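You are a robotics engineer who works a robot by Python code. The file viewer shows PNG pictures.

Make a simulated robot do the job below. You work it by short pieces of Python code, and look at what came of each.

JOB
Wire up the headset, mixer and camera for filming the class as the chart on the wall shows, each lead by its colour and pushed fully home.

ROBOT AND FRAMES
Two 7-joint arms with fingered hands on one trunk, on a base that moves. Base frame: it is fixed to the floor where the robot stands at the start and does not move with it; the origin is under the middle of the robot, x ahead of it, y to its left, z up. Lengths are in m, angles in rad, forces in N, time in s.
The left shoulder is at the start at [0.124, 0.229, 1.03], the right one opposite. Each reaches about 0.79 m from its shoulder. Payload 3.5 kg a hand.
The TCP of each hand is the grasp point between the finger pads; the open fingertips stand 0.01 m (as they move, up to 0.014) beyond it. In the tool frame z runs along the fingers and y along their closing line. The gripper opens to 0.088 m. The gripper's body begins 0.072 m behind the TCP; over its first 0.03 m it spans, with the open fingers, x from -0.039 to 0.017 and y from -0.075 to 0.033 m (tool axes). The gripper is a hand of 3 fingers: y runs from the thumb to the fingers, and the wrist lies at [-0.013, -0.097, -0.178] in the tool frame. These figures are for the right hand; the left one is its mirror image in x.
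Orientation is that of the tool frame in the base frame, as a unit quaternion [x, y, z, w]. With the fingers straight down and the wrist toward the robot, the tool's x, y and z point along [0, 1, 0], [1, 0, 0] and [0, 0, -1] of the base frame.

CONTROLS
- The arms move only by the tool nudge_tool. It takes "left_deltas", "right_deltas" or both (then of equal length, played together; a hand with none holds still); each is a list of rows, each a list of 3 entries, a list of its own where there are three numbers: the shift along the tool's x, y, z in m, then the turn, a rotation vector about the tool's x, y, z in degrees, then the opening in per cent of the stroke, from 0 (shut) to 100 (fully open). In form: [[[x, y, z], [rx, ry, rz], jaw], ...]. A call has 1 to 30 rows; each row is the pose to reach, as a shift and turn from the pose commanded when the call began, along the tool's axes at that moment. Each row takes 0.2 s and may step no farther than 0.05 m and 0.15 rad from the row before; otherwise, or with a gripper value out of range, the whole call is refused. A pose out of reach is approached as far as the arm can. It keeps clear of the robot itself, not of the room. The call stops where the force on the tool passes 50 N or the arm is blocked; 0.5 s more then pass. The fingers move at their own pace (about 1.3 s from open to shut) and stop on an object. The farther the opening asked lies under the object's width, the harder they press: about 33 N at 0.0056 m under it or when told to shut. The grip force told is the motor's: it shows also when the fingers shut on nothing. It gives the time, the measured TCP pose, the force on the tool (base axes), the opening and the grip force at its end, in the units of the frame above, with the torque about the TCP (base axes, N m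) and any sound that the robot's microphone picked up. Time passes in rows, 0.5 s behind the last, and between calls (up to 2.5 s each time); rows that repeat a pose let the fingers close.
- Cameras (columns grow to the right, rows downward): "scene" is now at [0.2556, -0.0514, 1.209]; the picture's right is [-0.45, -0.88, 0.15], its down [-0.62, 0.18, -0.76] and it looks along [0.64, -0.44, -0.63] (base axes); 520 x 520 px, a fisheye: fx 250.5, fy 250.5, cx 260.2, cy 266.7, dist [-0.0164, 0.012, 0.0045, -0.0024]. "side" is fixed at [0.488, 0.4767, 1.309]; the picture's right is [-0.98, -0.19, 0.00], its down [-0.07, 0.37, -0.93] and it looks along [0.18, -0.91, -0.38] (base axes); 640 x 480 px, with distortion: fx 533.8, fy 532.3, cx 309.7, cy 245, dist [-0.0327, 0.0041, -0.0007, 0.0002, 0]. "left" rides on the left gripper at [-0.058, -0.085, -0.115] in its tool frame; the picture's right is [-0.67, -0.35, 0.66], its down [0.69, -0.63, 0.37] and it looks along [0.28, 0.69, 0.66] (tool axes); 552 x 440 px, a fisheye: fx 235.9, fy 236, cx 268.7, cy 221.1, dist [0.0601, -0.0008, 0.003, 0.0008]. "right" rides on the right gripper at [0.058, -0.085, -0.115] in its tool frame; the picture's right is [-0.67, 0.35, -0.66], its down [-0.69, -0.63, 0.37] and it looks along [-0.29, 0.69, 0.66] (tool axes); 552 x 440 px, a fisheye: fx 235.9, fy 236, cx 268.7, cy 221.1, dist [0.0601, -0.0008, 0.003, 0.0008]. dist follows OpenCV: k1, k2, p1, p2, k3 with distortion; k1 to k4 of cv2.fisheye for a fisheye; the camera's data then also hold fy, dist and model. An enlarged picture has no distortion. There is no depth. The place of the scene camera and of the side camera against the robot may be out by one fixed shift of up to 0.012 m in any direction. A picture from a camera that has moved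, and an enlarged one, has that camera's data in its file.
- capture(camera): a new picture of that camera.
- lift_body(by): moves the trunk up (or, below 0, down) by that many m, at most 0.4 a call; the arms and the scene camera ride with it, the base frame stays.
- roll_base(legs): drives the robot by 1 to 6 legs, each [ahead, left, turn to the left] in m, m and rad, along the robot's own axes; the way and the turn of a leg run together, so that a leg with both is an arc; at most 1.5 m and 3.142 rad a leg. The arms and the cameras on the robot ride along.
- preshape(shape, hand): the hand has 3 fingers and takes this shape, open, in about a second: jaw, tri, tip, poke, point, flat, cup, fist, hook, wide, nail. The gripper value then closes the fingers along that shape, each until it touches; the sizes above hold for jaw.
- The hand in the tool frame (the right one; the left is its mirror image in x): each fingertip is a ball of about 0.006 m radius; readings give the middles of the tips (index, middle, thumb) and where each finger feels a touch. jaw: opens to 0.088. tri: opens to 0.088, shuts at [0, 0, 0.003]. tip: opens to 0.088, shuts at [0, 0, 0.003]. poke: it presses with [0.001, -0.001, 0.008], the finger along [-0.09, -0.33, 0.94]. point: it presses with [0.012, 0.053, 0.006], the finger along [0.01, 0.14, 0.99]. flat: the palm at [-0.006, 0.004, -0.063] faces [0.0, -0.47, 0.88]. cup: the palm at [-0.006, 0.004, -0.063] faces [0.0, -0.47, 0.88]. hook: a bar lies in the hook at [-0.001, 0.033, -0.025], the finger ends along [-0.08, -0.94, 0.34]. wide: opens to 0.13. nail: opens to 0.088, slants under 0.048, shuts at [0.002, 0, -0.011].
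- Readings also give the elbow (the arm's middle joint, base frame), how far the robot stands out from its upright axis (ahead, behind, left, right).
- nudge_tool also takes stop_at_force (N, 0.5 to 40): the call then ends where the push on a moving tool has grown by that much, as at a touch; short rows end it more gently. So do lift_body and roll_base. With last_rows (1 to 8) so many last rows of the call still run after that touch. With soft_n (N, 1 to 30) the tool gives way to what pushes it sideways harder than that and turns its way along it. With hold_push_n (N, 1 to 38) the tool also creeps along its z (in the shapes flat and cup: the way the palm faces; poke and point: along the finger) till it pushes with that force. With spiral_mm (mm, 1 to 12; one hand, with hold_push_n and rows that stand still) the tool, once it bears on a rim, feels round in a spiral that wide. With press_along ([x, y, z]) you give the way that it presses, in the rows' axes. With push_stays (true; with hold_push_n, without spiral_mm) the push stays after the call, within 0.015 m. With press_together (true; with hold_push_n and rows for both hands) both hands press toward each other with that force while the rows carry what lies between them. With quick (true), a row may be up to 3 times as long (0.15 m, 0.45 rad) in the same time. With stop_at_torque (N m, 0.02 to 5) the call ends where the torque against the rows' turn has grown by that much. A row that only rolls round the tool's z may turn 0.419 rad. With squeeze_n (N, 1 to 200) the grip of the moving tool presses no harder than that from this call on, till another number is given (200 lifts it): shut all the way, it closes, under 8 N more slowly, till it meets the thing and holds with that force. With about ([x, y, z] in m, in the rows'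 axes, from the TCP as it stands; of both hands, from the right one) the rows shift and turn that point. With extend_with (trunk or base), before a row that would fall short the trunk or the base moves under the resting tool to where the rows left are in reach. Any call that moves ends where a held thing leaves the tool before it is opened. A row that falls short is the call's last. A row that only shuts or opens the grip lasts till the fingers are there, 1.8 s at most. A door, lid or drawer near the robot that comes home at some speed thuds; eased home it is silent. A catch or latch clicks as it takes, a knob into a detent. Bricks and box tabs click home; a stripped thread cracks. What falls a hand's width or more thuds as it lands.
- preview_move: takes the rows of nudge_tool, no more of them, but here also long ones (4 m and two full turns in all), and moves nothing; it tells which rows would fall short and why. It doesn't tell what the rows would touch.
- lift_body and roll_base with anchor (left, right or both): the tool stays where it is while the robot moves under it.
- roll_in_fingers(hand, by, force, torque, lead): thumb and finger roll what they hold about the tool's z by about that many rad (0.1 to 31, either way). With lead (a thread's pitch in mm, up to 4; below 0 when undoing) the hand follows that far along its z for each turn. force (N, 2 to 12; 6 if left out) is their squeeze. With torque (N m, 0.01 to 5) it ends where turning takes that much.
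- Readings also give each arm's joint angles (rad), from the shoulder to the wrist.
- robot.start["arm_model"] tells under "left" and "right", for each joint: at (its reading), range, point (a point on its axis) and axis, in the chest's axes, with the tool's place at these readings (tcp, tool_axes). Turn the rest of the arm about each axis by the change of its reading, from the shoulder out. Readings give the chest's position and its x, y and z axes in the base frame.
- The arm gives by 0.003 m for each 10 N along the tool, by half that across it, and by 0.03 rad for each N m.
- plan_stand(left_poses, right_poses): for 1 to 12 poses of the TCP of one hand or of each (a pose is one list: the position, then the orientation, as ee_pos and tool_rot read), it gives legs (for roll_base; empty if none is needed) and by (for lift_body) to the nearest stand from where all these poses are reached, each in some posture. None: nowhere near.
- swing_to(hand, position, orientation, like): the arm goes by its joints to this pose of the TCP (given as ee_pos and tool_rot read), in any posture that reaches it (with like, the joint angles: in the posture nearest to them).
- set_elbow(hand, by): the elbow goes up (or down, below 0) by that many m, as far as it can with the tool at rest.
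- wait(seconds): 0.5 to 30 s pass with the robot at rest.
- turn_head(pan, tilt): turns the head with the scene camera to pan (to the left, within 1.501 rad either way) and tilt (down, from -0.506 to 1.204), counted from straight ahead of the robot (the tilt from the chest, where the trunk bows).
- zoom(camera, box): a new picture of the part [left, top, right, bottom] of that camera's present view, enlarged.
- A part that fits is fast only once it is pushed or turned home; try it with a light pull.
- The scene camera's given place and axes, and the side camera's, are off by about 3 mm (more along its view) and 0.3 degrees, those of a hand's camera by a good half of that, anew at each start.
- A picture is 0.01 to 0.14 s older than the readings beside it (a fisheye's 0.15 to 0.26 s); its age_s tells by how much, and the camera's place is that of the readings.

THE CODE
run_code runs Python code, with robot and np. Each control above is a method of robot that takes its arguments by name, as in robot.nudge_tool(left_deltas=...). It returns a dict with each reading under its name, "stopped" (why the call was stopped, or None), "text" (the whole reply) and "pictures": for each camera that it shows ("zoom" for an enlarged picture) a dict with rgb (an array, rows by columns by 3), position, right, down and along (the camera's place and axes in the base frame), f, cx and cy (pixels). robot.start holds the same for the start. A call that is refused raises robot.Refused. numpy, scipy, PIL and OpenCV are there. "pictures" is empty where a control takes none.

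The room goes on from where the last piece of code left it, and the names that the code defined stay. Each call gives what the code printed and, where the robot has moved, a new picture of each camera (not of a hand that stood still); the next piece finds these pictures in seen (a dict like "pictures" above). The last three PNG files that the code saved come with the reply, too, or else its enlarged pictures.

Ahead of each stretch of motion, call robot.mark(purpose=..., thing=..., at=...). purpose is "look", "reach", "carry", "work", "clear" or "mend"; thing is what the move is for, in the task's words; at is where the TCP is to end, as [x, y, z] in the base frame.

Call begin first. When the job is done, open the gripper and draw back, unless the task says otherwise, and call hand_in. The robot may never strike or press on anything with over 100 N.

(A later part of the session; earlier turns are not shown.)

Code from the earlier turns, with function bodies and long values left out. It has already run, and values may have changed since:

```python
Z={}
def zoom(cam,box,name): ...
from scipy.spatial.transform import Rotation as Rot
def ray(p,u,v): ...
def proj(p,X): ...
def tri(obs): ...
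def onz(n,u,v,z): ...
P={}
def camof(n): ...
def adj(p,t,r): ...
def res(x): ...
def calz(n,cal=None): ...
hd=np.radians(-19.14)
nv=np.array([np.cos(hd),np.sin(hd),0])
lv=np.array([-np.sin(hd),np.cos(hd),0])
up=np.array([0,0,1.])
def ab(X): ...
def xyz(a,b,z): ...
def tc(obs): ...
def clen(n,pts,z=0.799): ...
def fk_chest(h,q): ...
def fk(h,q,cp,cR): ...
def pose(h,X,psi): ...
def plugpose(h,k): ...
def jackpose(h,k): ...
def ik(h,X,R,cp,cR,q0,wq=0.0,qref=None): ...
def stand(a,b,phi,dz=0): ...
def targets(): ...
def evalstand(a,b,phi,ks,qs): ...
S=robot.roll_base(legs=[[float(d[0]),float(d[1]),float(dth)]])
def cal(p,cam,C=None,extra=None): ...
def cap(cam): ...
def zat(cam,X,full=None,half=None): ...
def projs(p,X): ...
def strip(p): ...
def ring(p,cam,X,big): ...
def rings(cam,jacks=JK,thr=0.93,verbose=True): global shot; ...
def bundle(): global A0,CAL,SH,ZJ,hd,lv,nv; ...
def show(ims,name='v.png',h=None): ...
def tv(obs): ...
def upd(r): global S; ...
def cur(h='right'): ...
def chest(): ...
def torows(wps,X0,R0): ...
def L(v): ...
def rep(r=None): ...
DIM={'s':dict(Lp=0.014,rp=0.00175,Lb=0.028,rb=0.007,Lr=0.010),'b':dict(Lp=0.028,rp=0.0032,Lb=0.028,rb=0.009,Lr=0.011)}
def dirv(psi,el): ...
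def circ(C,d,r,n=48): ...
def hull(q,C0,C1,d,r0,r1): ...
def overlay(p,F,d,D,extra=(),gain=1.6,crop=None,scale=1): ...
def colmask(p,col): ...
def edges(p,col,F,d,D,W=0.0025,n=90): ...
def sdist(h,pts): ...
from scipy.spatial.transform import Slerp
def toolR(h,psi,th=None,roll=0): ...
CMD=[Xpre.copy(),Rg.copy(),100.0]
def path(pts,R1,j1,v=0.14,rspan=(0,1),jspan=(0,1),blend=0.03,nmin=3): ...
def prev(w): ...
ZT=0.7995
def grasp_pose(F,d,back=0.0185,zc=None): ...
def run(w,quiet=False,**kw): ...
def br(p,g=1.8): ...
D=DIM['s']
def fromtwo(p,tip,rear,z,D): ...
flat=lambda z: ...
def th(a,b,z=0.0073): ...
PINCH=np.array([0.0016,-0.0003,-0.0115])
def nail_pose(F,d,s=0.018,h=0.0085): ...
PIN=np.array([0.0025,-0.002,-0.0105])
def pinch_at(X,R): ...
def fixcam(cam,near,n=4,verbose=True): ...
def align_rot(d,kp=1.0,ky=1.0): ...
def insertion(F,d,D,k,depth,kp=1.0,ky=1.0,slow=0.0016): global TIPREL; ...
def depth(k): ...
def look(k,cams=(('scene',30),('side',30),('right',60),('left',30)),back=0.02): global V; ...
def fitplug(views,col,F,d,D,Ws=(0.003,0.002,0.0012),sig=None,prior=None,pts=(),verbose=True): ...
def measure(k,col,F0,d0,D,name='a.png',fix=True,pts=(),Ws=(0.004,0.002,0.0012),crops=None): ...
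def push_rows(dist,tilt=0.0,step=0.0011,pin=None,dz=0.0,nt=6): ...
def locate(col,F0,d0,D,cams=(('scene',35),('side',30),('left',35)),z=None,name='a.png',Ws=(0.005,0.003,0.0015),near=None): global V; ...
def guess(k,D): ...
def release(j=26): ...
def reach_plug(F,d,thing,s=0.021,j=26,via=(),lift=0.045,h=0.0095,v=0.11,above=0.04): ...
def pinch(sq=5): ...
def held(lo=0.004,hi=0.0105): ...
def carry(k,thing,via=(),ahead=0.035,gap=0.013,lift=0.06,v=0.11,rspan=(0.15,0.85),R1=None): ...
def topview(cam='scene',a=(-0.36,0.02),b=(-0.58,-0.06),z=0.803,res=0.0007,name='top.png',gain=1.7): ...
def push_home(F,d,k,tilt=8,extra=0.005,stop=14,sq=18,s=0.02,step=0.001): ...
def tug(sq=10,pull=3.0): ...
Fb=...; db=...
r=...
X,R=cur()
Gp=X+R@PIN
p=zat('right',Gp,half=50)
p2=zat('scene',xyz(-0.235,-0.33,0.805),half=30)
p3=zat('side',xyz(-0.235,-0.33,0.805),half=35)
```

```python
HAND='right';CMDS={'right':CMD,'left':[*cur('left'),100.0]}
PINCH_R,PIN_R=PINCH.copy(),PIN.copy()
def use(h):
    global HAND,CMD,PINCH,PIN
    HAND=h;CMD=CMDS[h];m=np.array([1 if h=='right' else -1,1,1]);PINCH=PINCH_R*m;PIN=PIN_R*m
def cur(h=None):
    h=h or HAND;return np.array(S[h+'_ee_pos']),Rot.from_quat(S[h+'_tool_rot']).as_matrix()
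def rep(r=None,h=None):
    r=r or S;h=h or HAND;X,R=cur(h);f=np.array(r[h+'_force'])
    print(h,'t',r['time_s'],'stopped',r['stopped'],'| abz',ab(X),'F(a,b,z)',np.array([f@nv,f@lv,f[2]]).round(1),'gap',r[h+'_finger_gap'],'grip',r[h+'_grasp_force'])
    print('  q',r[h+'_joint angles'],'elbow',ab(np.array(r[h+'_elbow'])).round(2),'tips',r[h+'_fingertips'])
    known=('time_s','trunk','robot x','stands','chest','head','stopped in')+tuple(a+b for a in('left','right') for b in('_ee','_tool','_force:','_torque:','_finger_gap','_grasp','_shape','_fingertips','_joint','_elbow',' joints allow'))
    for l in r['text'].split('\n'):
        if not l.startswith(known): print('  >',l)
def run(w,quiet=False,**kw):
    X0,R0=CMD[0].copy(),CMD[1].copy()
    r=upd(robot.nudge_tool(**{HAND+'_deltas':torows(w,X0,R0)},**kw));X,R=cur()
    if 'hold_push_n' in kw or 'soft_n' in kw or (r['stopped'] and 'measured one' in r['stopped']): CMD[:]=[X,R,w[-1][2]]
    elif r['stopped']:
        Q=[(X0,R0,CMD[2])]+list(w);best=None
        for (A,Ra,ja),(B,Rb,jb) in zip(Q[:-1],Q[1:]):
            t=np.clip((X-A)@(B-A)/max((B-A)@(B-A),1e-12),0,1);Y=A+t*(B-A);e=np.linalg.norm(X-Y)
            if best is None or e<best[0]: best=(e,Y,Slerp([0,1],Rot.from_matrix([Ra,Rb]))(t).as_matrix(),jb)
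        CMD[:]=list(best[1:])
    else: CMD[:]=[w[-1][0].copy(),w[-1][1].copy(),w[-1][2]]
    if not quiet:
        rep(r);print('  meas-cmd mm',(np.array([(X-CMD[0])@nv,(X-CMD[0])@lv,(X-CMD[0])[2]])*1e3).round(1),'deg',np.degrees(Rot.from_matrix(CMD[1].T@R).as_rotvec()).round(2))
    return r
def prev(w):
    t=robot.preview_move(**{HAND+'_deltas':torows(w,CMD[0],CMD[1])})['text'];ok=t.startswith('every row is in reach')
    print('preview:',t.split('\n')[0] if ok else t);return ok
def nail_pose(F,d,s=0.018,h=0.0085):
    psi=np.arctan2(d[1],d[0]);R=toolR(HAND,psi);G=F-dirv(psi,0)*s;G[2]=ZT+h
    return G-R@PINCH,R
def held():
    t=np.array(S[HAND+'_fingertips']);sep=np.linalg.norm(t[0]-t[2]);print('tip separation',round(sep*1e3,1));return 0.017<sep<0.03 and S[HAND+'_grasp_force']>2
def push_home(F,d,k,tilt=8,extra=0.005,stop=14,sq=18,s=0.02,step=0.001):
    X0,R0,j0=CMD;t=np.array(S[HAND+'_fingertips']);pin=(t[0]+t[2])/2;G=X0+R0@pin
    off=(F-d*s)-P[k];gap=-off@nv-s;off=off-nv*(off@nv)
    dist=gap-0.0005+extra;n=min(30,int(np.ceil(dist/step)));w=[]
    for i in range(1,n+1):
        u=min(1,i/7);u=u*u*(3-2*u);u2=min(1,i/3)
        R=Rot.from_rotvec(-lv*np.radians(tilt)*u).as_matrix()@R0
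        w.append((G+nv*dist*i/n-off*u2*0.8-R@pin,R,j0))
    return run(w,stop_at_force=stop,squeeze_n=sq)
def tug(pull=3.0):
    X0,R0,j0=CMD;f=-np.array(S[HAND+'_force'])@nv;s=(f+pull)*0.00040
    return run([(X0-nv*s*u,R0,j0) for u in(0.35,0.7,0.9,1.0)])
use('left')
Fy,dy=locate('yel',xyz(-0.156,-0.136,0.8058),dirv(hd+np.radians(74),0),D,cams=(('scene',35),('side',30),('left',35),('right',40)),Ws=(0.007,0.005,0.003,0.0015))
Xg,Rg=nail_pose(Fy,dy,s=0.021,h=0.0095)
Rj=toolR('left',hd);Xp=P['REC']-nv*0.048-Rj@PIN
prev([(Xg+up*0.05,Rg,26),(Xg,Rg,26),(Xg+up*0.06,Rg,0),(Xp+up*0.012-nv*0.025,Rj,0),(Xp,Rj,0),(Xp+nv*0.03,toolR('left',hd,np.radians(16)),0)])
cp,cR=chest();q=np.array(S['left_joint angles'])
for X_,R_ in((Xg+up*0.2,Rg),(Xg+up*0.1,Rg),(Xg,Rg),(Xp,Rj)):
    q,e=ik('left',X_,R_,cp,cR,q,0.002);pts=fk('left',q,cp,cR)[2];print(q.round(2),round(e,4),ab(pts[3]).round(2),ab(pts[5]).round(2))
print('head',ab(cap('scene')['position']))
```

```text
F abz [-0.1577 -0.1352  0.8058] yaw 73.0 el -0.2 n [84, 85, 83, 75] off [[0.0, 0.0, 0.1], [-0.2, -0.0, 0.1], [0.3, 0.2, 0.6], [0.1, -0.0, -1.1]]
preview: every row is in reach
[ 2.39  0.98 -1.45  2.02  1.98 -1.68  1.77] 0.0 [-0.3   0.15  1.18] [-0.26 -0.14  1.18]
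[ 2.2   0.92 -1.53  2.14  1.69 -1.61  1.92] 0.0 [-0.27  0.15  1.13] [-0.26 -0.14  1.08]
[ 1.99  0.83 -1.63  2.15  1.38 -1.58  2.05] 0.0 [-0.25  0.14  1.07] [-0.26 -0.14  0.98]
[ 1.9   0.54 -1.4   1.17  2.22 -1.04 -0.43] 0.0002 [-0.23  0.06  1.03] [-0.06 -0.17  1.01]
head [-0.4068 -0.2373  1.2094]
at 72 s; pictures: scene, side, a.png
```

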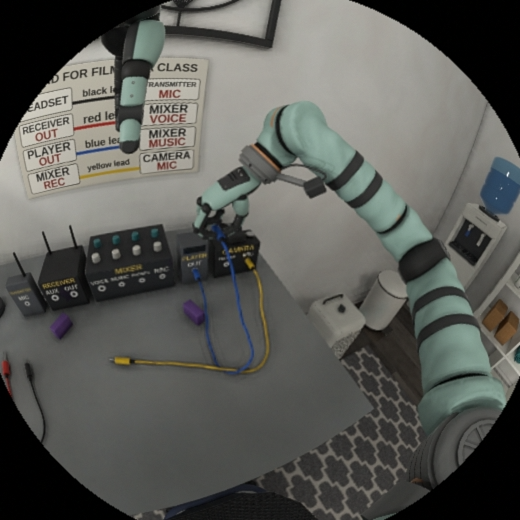

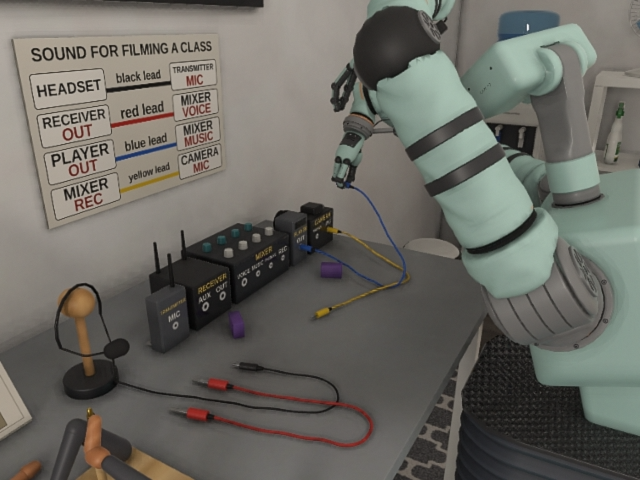

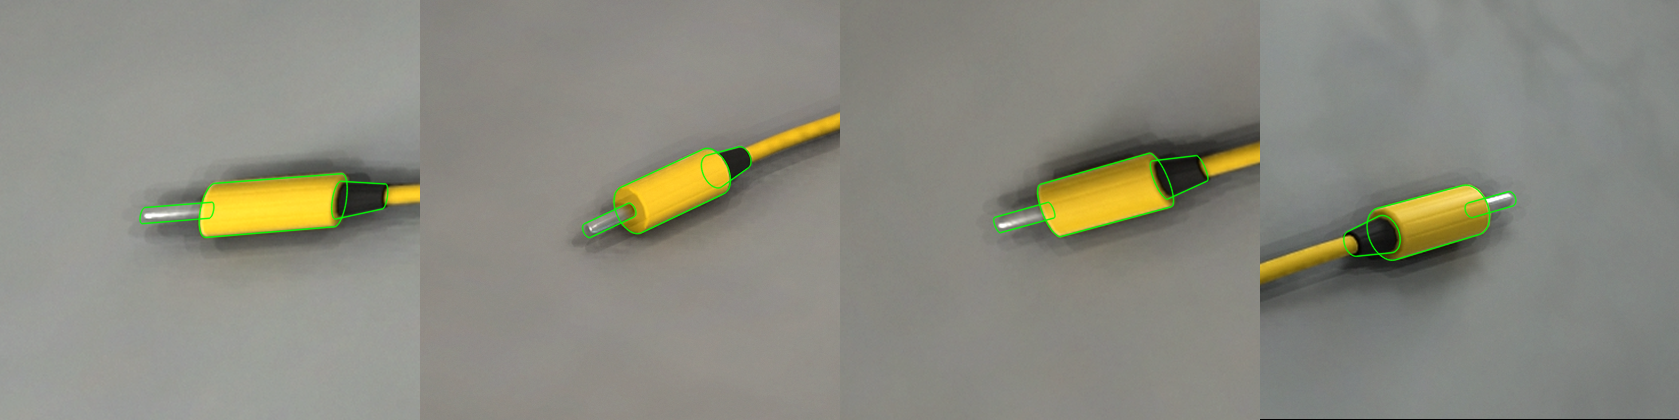

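```python
robot.mark(purpose='reach',thing='yellow lead',at=L(Xg))
upd(robot.preshape(shape='nail',hand='left'))
w=path([Xg+up*0.10,Xg+up*0.005],Rg,26,v=0.13,blend=0.05,rspan=(0,0.7),jspan=(0,0.6))
w+=[(Xg+up*0.003,Rg,26),(Xg+up*0.0015,Rg,26),(Xg+up*0.0005,Rg,26)]
if not S['stopped'] and prev(w):
    r=run(w);rep(h='right')
    V={c:zat(c,Fy-dy*0.015,half=h) for c,h in(('scene',30),('side',30),('left',50))}
    show([overlay(V[c],Fy,dy,D) for c in('left','scene','side')],'b.png')
```

```text
preview: every row is in reach
left t 77.2 stopped None | abz [-0.1641 -0.1503  0.7968] F(a,b,z) [0.4 0.4 0.1] gap 0.0232 grip 0.1
  q [1.939, 0.834, -1.595, 2.164, 1.368, -1.614, 2.046] elbow [-0.25  0.14  1.06] tips [[-0.0021, 0.0173, -0.0117], [0.0068, -0.0032, -0.0397], [-0.0012, -0.018, -0.013]]
  > right_touch: [[0.0035, 0.004, -0.0096], -, [0.0021, -0.0086, -0.0115]]
  meas-cmd mm [-1.4  2.  -1.5] deg [ 0.17 -0.2   0.11]
right t 77.2 stopped None | abz [-0.1026 -0.3449  0.9881] F(a,b,z) [-0.5 -0.5  0.1] gap 0.0071 grip 3.5
  q [1.616, 1.161, -0.688, 1.644, 2.487, -1.754, -0.141] elbow [-0.3  -0.62  1.03] tips [[0.0028, 0.0075, -0.0113], [-0.0076, -0.002, -0.045], [0.0014, -0.0133, -0.0115]]
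  > right_touch: [[0.0035, 0.004, -0.0096], -, [0.0021, -0.0086, -0.0115]]
at 77 s; pictures: scene, left, side, b.png
```

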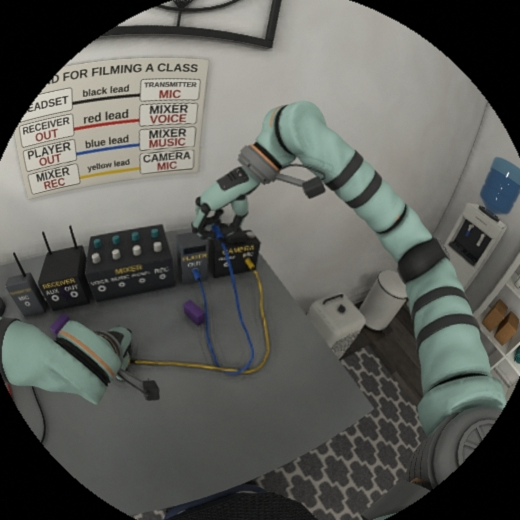

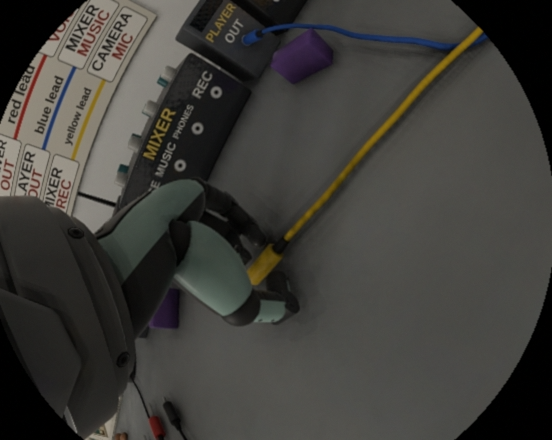

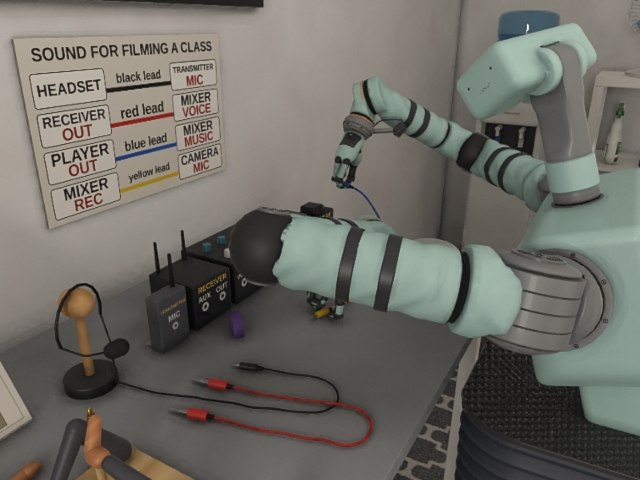

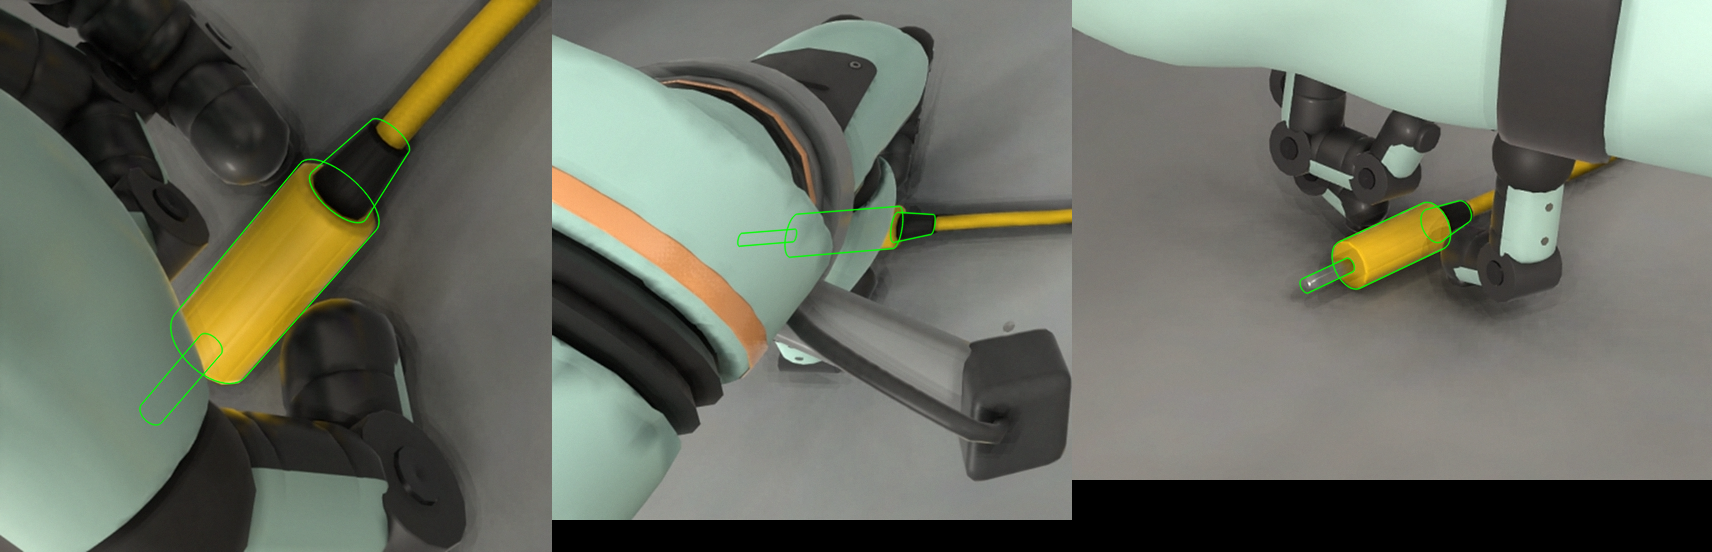

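```python
def carry(k,thing,via=(),ahead=0.035,gap=0.013,lift=0.06,v=0.11,rspan=(0.15,0.85),R1=None,**kw):
    Rj=toolR(HAND,hd) if R1 is None else R1;Xp=pinch_at(P[k]-nv*(ahead+gap)+up*0.002,Rj)
    robot.mark(purpose='carry',thing=thing,at=L(Xp))
    w=path(([CMD[0]+up*lift] if lift else [])+list(via)+[Xp+up*0.012-nv*0.025,Xp],Rj,0,v=v,blend=0.04,rspan=rspan)
    if prev(w): return run(w,**kw)
r=pinch()
if not r['stopped'] and held():
    r=carry('REC','yellow lead',via=[xyz(-0.13,-0.235,0.86)],lift=0.055,rspan=(0.1,0.85),v=0.08)
    held()
    look('REC',back=0.03,cams=(('scene',30),('side',30),('left',60),('right',45)))
    SG={'left':0.0006,'scene':0.0003,'side':0.0003,'right':0.0006}
    F,d=measure('REC','yel',P['REC']-nv*0.027,nv,D)
```

```text
left t 79.3 stopped None | abz [-0.1652 -0.1516  0.7948] F(a,b,z) [0.6 0.7 1.9] gap 0.0086 grip 5.4
  q [1.936, 0.834, -1.597, 2.166, 1.361, -1.614, 2.047] elbow [-0.25  0.14  1.06] tips [[-0.0028, 0.008, -0.011], [0.0073, -0.0028, -0.0452], [-0.0023, -0.0121, -0.0119]]
  > left_mean force: [0.63, -0.17, 1.7]
  > left_touch: [[-0.0043, 0.0056, -0.009], -, [-0.0018, -0.0068, -0.0114]]
  > right_mean force: [0.03, -0.02, -0.22]
  > right_touch: [[0.0022, 0.0034, -0.0095], -, [0.0019, -0.008, -0.0105]]
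  meas-cmd mm [0. 0. 0.] deg [0. 0. 0.]
tip separation 20.1
preview: every row is in reach
left t 84.2 stopped None | abz [-0.0429 -0.2626  0.8321] F(a,b,z) [ 0.6 -0.3  0.4] gap 0.0073 grip 4.8
  q [1.772, 0.515, -1.168, 1.189, 2.039, -1.192, -0.325] elbow [-0.23  0.06  1.  ] tips [[-0.0031, 0.0087, -0.0102], [0.0076, -0.0011, -0.0481], [-0.0023, -0.0121, -0.0119]]
  > left_touch: [[-0.0028, 0.0035, -0.0104], -, [-0.0024, -0.0081, -0.0097]]
  > right_touch: [[0.003, 0.0045, -0.0104], -, [0.0024, -0.0081, -0.0107]]
  meas-cmd mm [1.2 2.  0.6] deg [ 0.35  0.08 -0.22]
tip separation 20.9
F abz [-0.0275 -0.2618  0.8429] yaw 2.1 el 1.3 n [56, 0, 44, 21] off [[-0.2, 0.0, -0.2], [-0.0, 0.0, -0.0], [0.4, 0.2, 0.5], [0.4, -0.3, 0.1]]
tip rel jack mm [-13.5   1.4   3.7] gap to face 27.5 | in tool F [ 0.018  -0.0029 -0.009 ] d [ 0.993 -0.036  0.116]
at 84 s; pictures: scene, left, side, a.png
```

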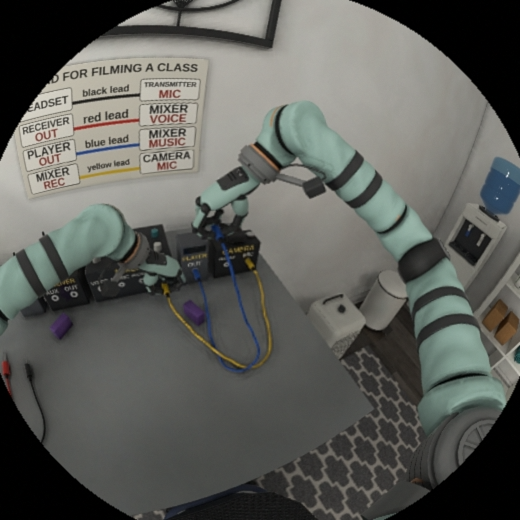

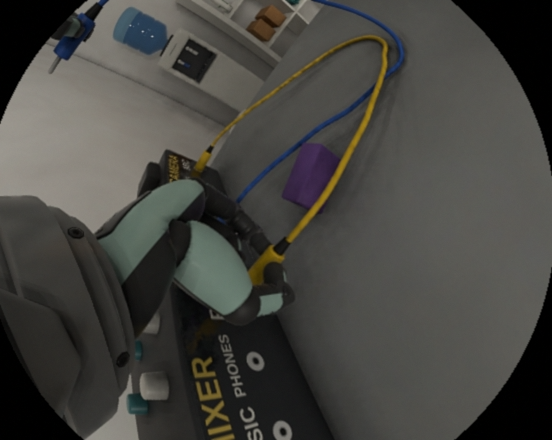

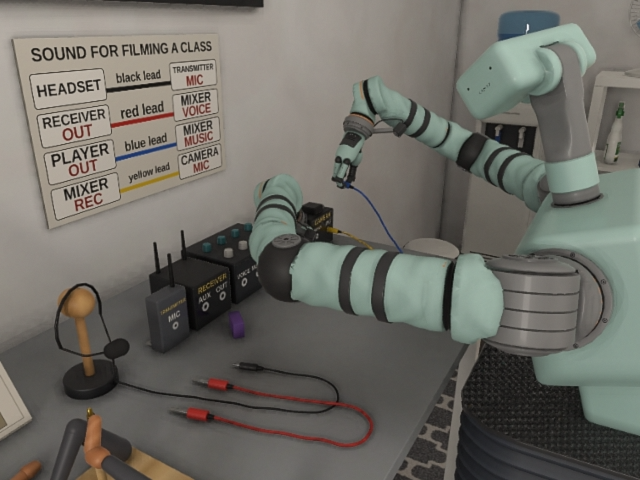

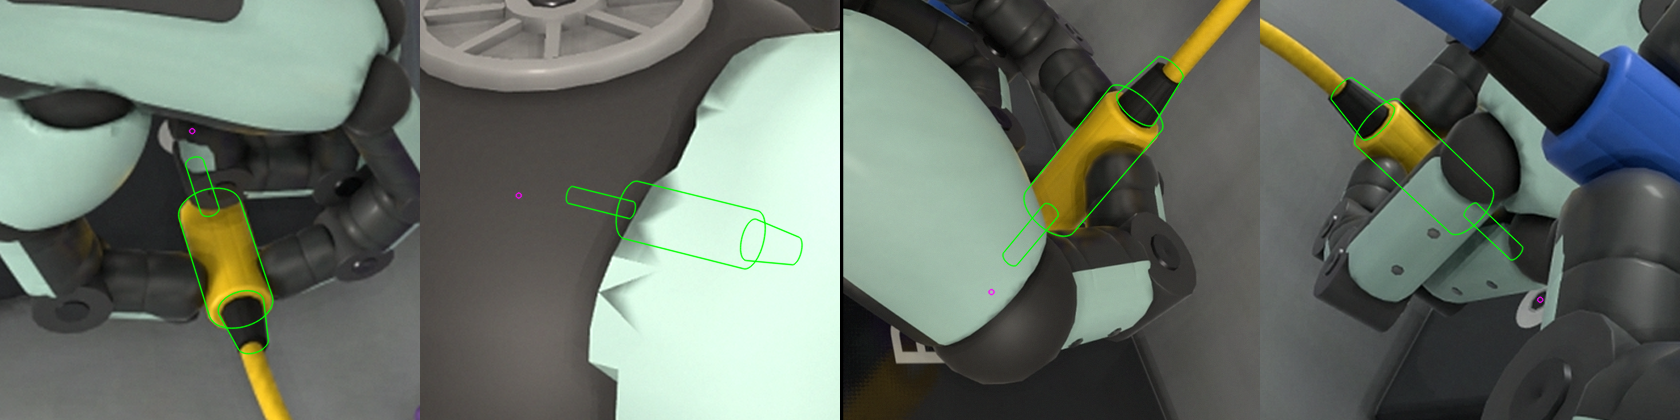

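```python
w=insertion(F,d,D,'REC',0.006,kp=0.6)
robot.mark(purpose='work',thing='yellow lead into mixer REC',at=L(w[-1][0]+nv*0.008))
r=run(w,stop_at_force=4,squeeze_n=8)
print('tip (if no slip)',depth('REC'))
look('REC',cams=(('scene',30),('left',60),('right',45)))
F,d=measure('REC','yel',CMD[0]+CMD[1]@TIPREL-nv*0.015,nv,D)
```

```text
left t 86.9 stopped stopped in row 10 (left hand): the force on the tool changed by as much as was asked; the commanded pose now lies on the row's line, as far along as the tool got | abz [-0.0253 -0.2652  0.8282] F(a,b,z) [-1.3  0.9 -0.1] gap 0.0063 grip 7.9
  q [1.775, 0.445, -1.133, 1.023, 2.11, -1.265, -0.452] elbow [-0.23  0.04  0.99] tips [[-0.0025, 0.0076, -0.0106], [0.0071, -0.0029, -0.049], [-0.0023, -0.0121, -0.0119]]
  > left_touch: [[-0.0031, 0.0037, -0.0106], -, [-0.0021, -0.0086, -0.0111]]
  > right_touch: [[0.0036, 0.0038, -0.0098], -, [0.0018, -0.0081, -0.0113]]
  meas-cmd mm [ 0.  -0.3 -0.1] deg [0.42 0.44 0.05]
tip (if no slip) [5.5399 0.     0.    ]
F abz [-0.0095 -0.2622  0.8393] yaw 0.7 el 3.4 n [57, 39, 24] off [[-0.1, -0.1, -0.0], [0.2, 0.6, -0.0], [0.1, -0.1, 0.1]]
tip rel jack mm [4.5 0.6 0.5] gap to face 9.5 | in tool F [ 0.017  -0.0032 -0.0089] d [ 0.997 -0.048  0.066]
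at 87 s; pictures: scene, left, side, a.png
```

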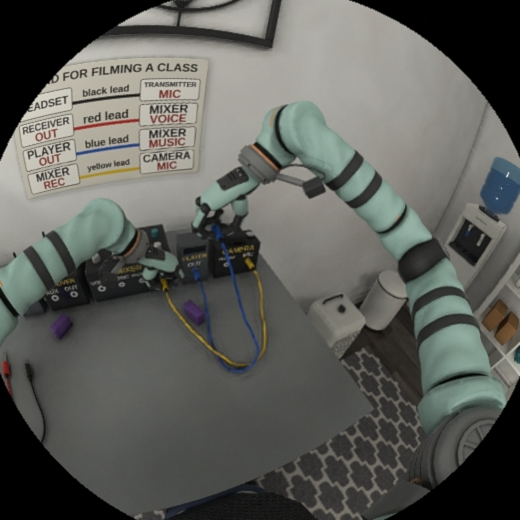

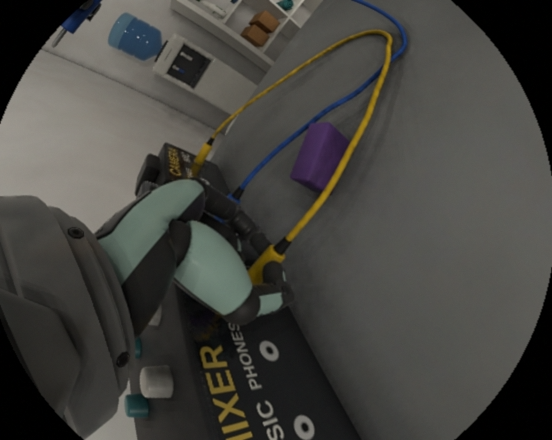

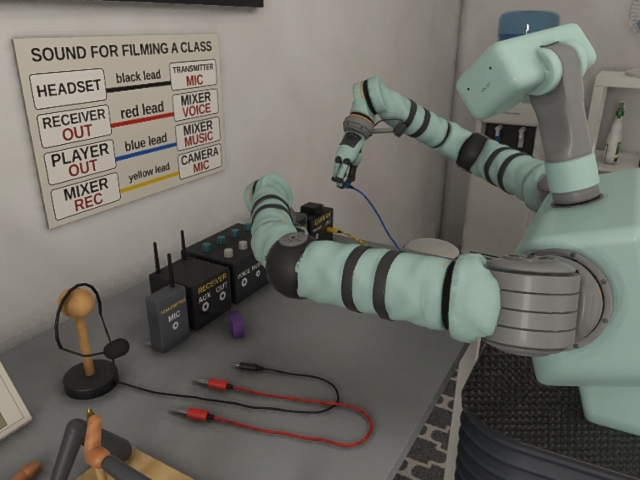

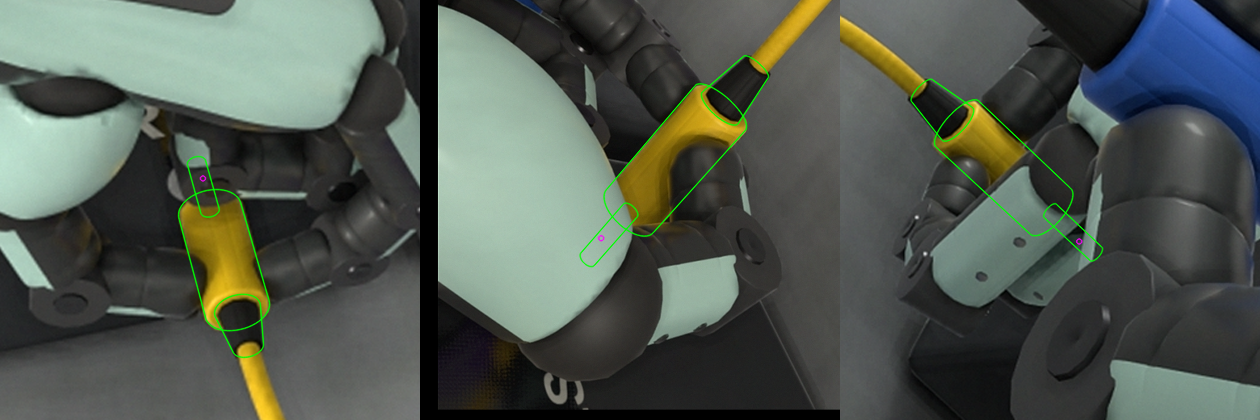

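```python
r=push_home(F,d,'REC',stop=16)
if 'snap' in r['text']: r=tug()
look('REC',cams=(('scene',30),('left',60),('right',45)))
F,d=measure('REC','yel',P['REC']-nv*0.002,nv,D)
```

```text
left t 89.9 stopped None | abz [-0.0121 -0.2667  0.8313] F(a,b,z) [-10.3   0.1  -1.4] gap 0.0055 grip 17.5
  q [1.765, 0.471, -1.14, 1.098, 1.963, -1.157, -0.475] elbow [-0.23  0.05  0.99] tips [[-0.003, 0.0064, -0.0102], [0.0071, -0.0029, -0.049], [-0.0042, -0.0116, -0.0128]]
  > left_touch: [[-0.0017, 0.0047, -0.0088], -, [-0.0028, -0.0076, -0.0097]]
  > right_touch: [[0.0032, 0.0046, -0.0096], -, [0.0018, -0.0078, -0.0109]]
  > heard: snap
  meas-cmd mm [-2.2 -1.7  1.2] deg [0.31 0.37 0.31]
left t 91.2 stopped None | abz [-0.0153 -0.2646  0.8313] F(a,b,z) [ 0.4  0.7 -0.2] gap 0.0051 grip 12.3
  q [1.763, 0.483, -1.145, 1.127, 1.953, -1.152, -0.452] elbow [-0.24  0.06  0.99] tips [[-0.003, 0.0064, -0.0102], [0.0071, -0.0029, -0.049], [-0.0009, -0.0125, -0.0113]]
  > left_touch: [[-0.0018, 0.0034, -0.0092], -, [-0.0005, -0.0076, -0.0098]]
  > right_touch: [[0.0029, 0.0033, -0.0101], -, [0.0012, -0.0078, -0.0109]]
  meas-cmd mm [-0.   0.5  1.2] deg [0.44 0.36 0.21]
F abz [-0.0012 -0.2623  0.8398] yaw -1.2 el 0.9 n [57, 58, 18] off [[-0.2, 0.0, -0.1], [0.1, 0.4, 0.2], [0.5, -0.4, 0.1]]
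tip rel jack mm [12.8  0.   0.4] gap to face 1.2 | in tool F [ 0.0159 -0.0033 -0.0057] d [ 0.969 -0.016  0.247]
at 91 s; pictures: scene, left, side, a.png
```

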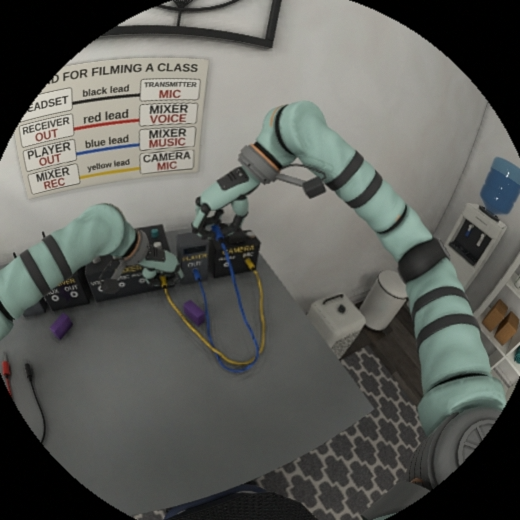

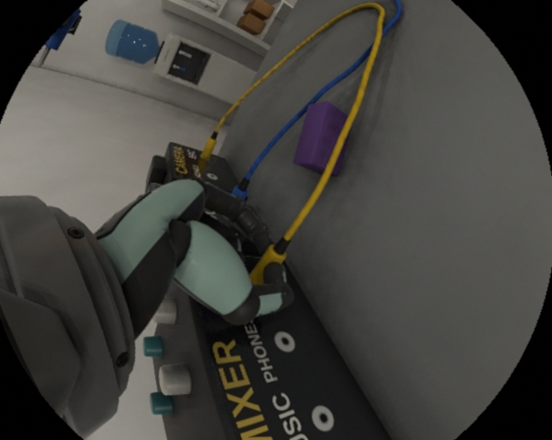

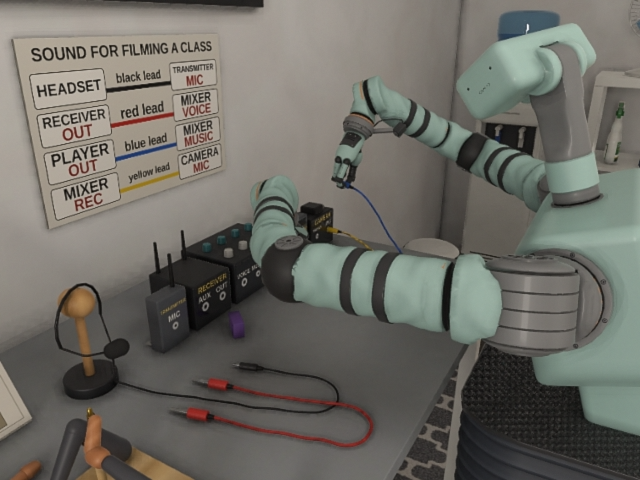

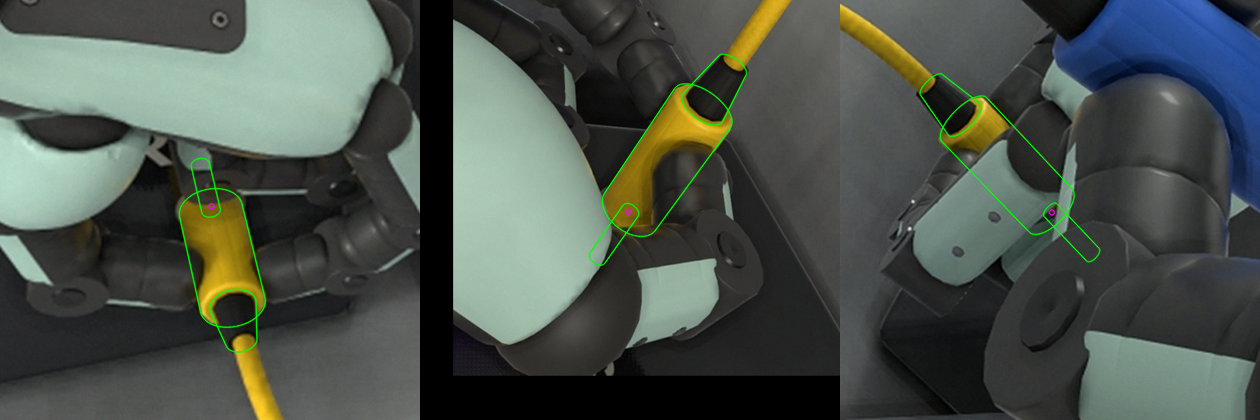

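```python
robot.mark(purpose='look',thing='black lead',at=L(CMD[0]))
upd(robot.turn_head(pan=0.38,tilt=0.42));rep()
g0=guess('blk',D)
Fk,dk=locate('blk',*g0,D,cams=(('scene',30),('side',30)),Ws=(0.003,0.002,0.0012))
p=zat('side',xyz(-0.1,0.25,0.87),half=130);Z['dh']=p
show([br(p,1.4)],'b.png')
```

```text
left t 92.8 stopped None | abz [-0.0153 -0.2646  0.8312] F(a,b,z) [-1.2  0.2 -0.7] gap 0.0049 grip 12.7
  q [1.763, 0.483, -1.145, 1.126, 1.953, -1.152, -0.452] elbow [-0.24  0.06  0.99] tips [[-0.003, 0.0064, -0.0102], [0.0071, -0.0029, -0.049], [-0.0009, -0.0125, -0.0113]]
  > left_touch: [[-0.0026, 0.0037, -0.0092], -, [-0.0012, -0.0079, -0.0106]]
  > right_touch: [[0.0036, 0.0041, -0.0103], -, [0.0017, -0.0088, -0.0108]]
F abz [-0.1301  0.0656  0.8053] yaw 15.3 el 5.7 n [38, 16] off [[-0.4, -0.2, -0.4], [0.4, 0.2, 0.2]]
at 93 s; pictures: scene, side, a.png, b.png
```

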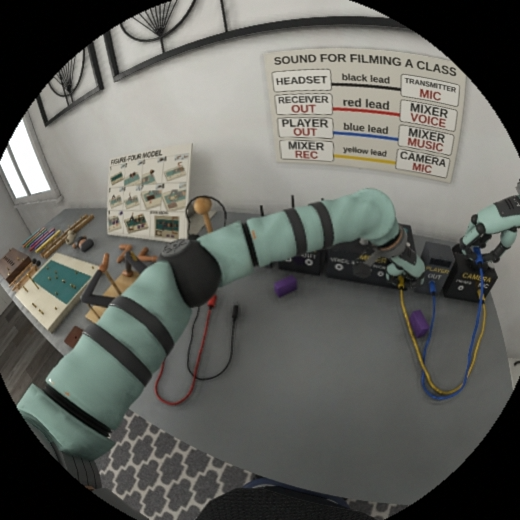

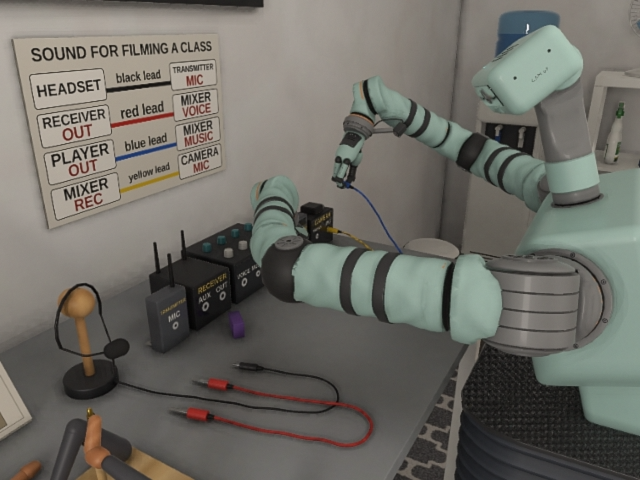

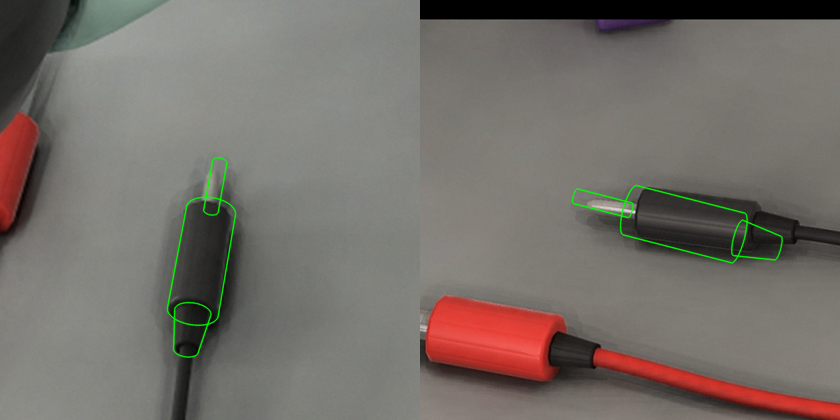

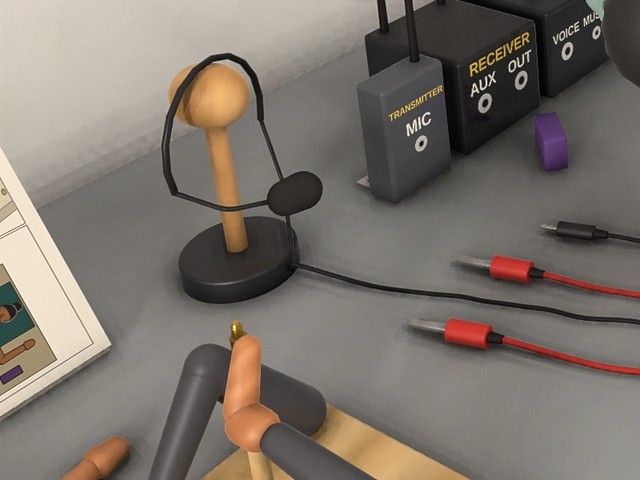

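```python
def cropinfo(p,F,mm):
    q=cal(p,p['cam'],extra=p.get('fix'));q0=cal(p,p['cam']);ppm=q0['f']/((F-q0['position'])@q0['along']);c=min(260,ppm*mm)
    return np.round(projs(q,F)-c),210/c
def uncrop(p,F,mm,u,v):
    o,s=cropinfo(p,F,mm);return o+np.array([u,v])/s
def tvf(obs): return tri([(cal(p,p['cam'],extra=p.get('fix')),u,v) for p,u,v in obs])
a_,b_=V['scene'],V['side']
tip,e1=tvf([(a_,*uncrop(a_,Fk,0.05,214,166)),(b_,*uncrop(b_,Fk,0.05,588-420,203))])
rear,e2=tvf([(a_,*uncrop(a_,Fk,0.05,186,349)),(b_,*uncrop(b_,Fk,0.05,797-420,231))])
print(ab(tip),ab(rear),e1,e2,np.linalg.norm(tip-rear))
dk=tip-rear;dk[2]=0;dk/=np.linalg.norm(dk);Fk=(tip+rear)/2+dk*0.0117;Fk[2]=0.8058
print(ab(Fk),np.degrees(np.arctan2(dk[1],dk[0])-hd))
show([overlay(p,Fk,dk,D,crop=110,scale=2) for p in(a_,b_)],'a.png')
Z['s7']['cam']='scene';Z['s0']['cam']='scene'
for nm,o in {'band top':[(Z['s7'],160,60),(Z['dh'],222,55)],'band right':[(Z['s7'],207,112),(Z['dh'],260,115)],'mic':[(Z['s7'],154,149),(Z['dh'],295,191)],'cable base':[(Z['s7'],180,197),(Z['dh'],295,264)],
  'foot':[(Z['s0'],75,226),(Z['dh'],247,340)],'knee':[(Z['s0'],92,229),(Z['dh'],205,362)],'shin end':[(Z['s7'],50,242),(Z['dh'],305,410)]}.items():
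    X_,e=tv(o);print(nm,ab(X_),e)
cp,cR=chest();q=np.array(S['left_joint angles'])
FrR,drR=guess('redR',DIM['b']);FrL,drL=guess('redL',DIM['b'])
for nm,(X_,R_) in {'blk':nail_pose(Fk,dk,0.021),'T_MIC':(P['T_MIC']-nv*0.015-up*0.01,toolR('left',hd,np.radians(16))),'redR':nail_pose(FrR,drR,0.021),'VOICE':(P['VOICE']-nv*0.015-up*0.01,toolR('left',hd,np.radians(16))),'redL':nail_pose(FrL,drL,0.021),'redL70':nail_pose(FrL,dirv(hd+1.2,0),0.021),'R_OUT':(P['R_OUT']-nv*0.015-up*0.01,toolR('left',hd,np.radians(16)))}.items():
    q1,e=ik('left',X_,R_,cp,cR,q,0.002);pts=fk('left',q1,cp,cR)[2];print(nm,q1.round(2),round(e,4),'elbow',ab(pts[3]).round(2),'wrist',ab(pts[5]).round(2),'ring',ab(X_+R_@[0.013,-0.075,-0.13]).round(2),'cam',ab(X_+R_@[-0.058,-0.085,-0.115]).round(2))
```

```text
[-0.1196  0.0693  0.8066] [-0.1692  0.053   0.8063] [1.1, 1.1] [0.6, 0.6] 0.05222257111671957
[-0.1333  0.0648  0.8058] 18.166753131830617
band top [0.0283 0.2051 0.9684] [1.5, 1.5]
band right [0.0571 0.1644 0.8967] [0.2, 0.2]
mic [-0.0307  0.21    0.8864] [0.3, 0.3]
cable base [0.001  0.196  0.8053] [1.6, 1.6]
foot [-0.183   0.3603  0.9359] [3.5, 3.5]
knee [-0.1271  0.3503  0.8912] [2.5, 2.5]
shin end [-0.1295  0.2996  0.8215] [0.0, 0.0]
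blk [ 1.24  1.57 -1.01  2.03  2.07 -0.9  -0.41] 0.0001 elbow [-0.41  0.33  1.02] wrist [-0.19  0.15  0.97] ring [-0.18  0.13  0.93] cam [-0.25  0.12  0.9 ]
T_MIC [ 1.38  1.16 -0.84  1.34  2.33 -1.41 -0.89] 0.0 elbow [-0.32  0.26  0.98] wrist [-0.05  0.16  1.  ] ring [-0.04  0.14  0.96] cam [-0.1   0.15  0.92]
redR [ 1.    1.58 -0.75  1.84  2.32 -1.08 -0.7 ] 0.0001 elbow [-0.43  0.33  1.01] wrist [-0.17  0.21  0.97] ring [-0.16  0.19  0.93] cam [-0.23  0.19  0.9 ]
VOICE [ 1.58  0.83 -1.01  1.39  2.01 -1.23 -0.52] 0.0 elbow [-0.26  0.17  0.97] wrist [-0.05 -0.03  1.  ] ring [-0.04 -0.05  0.96] cam [-0.1  -0.04  0.92]
redL [ 0.98  1.75 -0.87  1.77  2.58 -1.03 -1.03] 0.0002 elbow [-0.46  0.34  1.05] wrist [-0.19  0.28  0.97] ring [-0.18  0.26  0.93] cam [-0.25  0.25  0.9 ]
redL70 [ 0.56  1.71 -0.37  2.09  1.47 -0.93  0.65] 0.0001 elbow [-0.48  0.35  1.03] wrist [-0.24  0.2   0.97] ring [-0.22  0.2   0.93] cam [-0.25  0.14  0.9 ]
R_OUT [ 1.51  0.97 -0.96  1.43  2.12 -1.27 -0.64] 0.0 elbow [-0.28  0.21  0.97] wrist [-0.05  0.04  1.  ] ring [-0.04  0.02  0.96] cam [-0.1   0.03  0.92]
at 93 s; pictures: a.png
```

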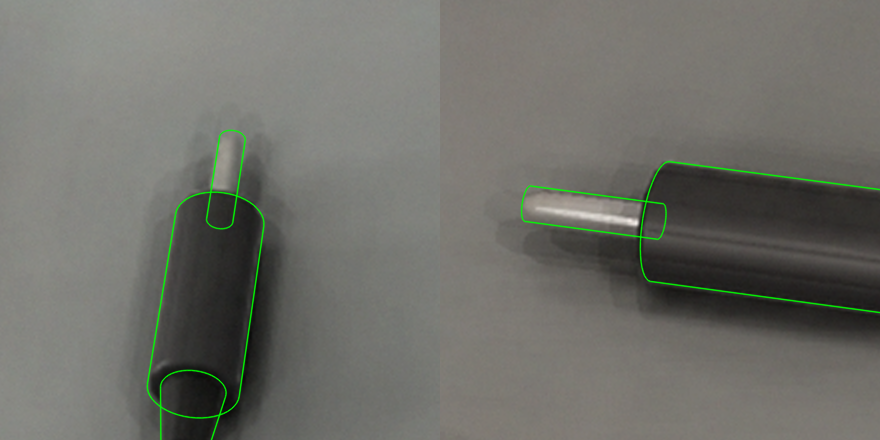

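```python
robot.mark(purpose='clear',thing='yellow lead',at=L(CMD[0]))
r=release(25);rep()
if not r['stopped'] and S['left_finger_gap']>0.017:
    r=reach_plug(Fk-np.cross(up,dk)*0.0015,dk,'black lead',j=25,v=0.12,above=0.05,s=0.021,lift=0.05)
    V={c:zat(c,Fk-dk*0.015,half=h) for c,h in(('scene',30),('side',30),('left',50))}
    show([overlay(V[c],Fk,dk,D) for c in('left','scene','side')],'b.png')
    look('REC',cams=(('scene',30),('side',25),('left',25),('right',40)))
    F,d=measure('REC','yel',P['REC']-nv*0.001,nv,D)
```

```text
left t 94.1 stopped None | abz [-0.015  -0.2647  0.8313] F(a,b,z) [-0.5 -0.4  0.2] gap 0.0218 grip 0.2
  q [1.763, 0.483, -1.145, 1.126, 1.953, -1.152, -0.454] elbow [-0.24  0.06  0.99] tips [[-0.0029, 0.0171, -0.0095], [0.0075, -0.0032, -0.0397], [-0.0014, -0.0177, -0.0109]]
  > left_mean force: [-0.27, 0.21, -0.06]
  > right_mean force: [-0.11, -0.04, -0.23]
  > right_touch: [[0.0027, 0.004, -0.0099], -, [0.0023, -0.0081, -0.011]]
preview: every row is in reach
left t 99.3 stopped None | abz [-0.1496  0.0581  0.7996] F(a,b,z) [-0.6  0.5  0.1] gap 0.0218 grip 0.1
  q [1.283, 1.587, -1.066, 2.046, 2.059, -0.862, -0.419] elbow [-0.41  0.32  1.03] tips [[-0.0029, 0.0171, -0.0095], [0.0068, -0.0028, -0.0393], [-0.0014, -0.0177, -0.0109]]
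  > right_touch: [[0.0031, 0.0048, -0.0101], -, [0.002, -0.0086, -0.0113]]
  meas-cmd mm [0.  0.6 1.8] deg [0.08 0.49 0.15]
F abz [-0.0007 -0.2623  0.8395] yaw -0.4 el 1.2 n [78, 67, 65, 68] off [[-0.2, -0.1, 0.1], [-0.0, 0.0, -0.0], [0.3, 0.3, -0.1], [0.5, -0.2, -0.1]]
tip rel jack mm [13.3  0.3  0.2] gap to face 0.7 | in tool F [ 0.0472  0.3503 -0.0355] d [0.942 0.318 0.111]
at 99 s; pictures: scene, left, side, b.png, a.png
```

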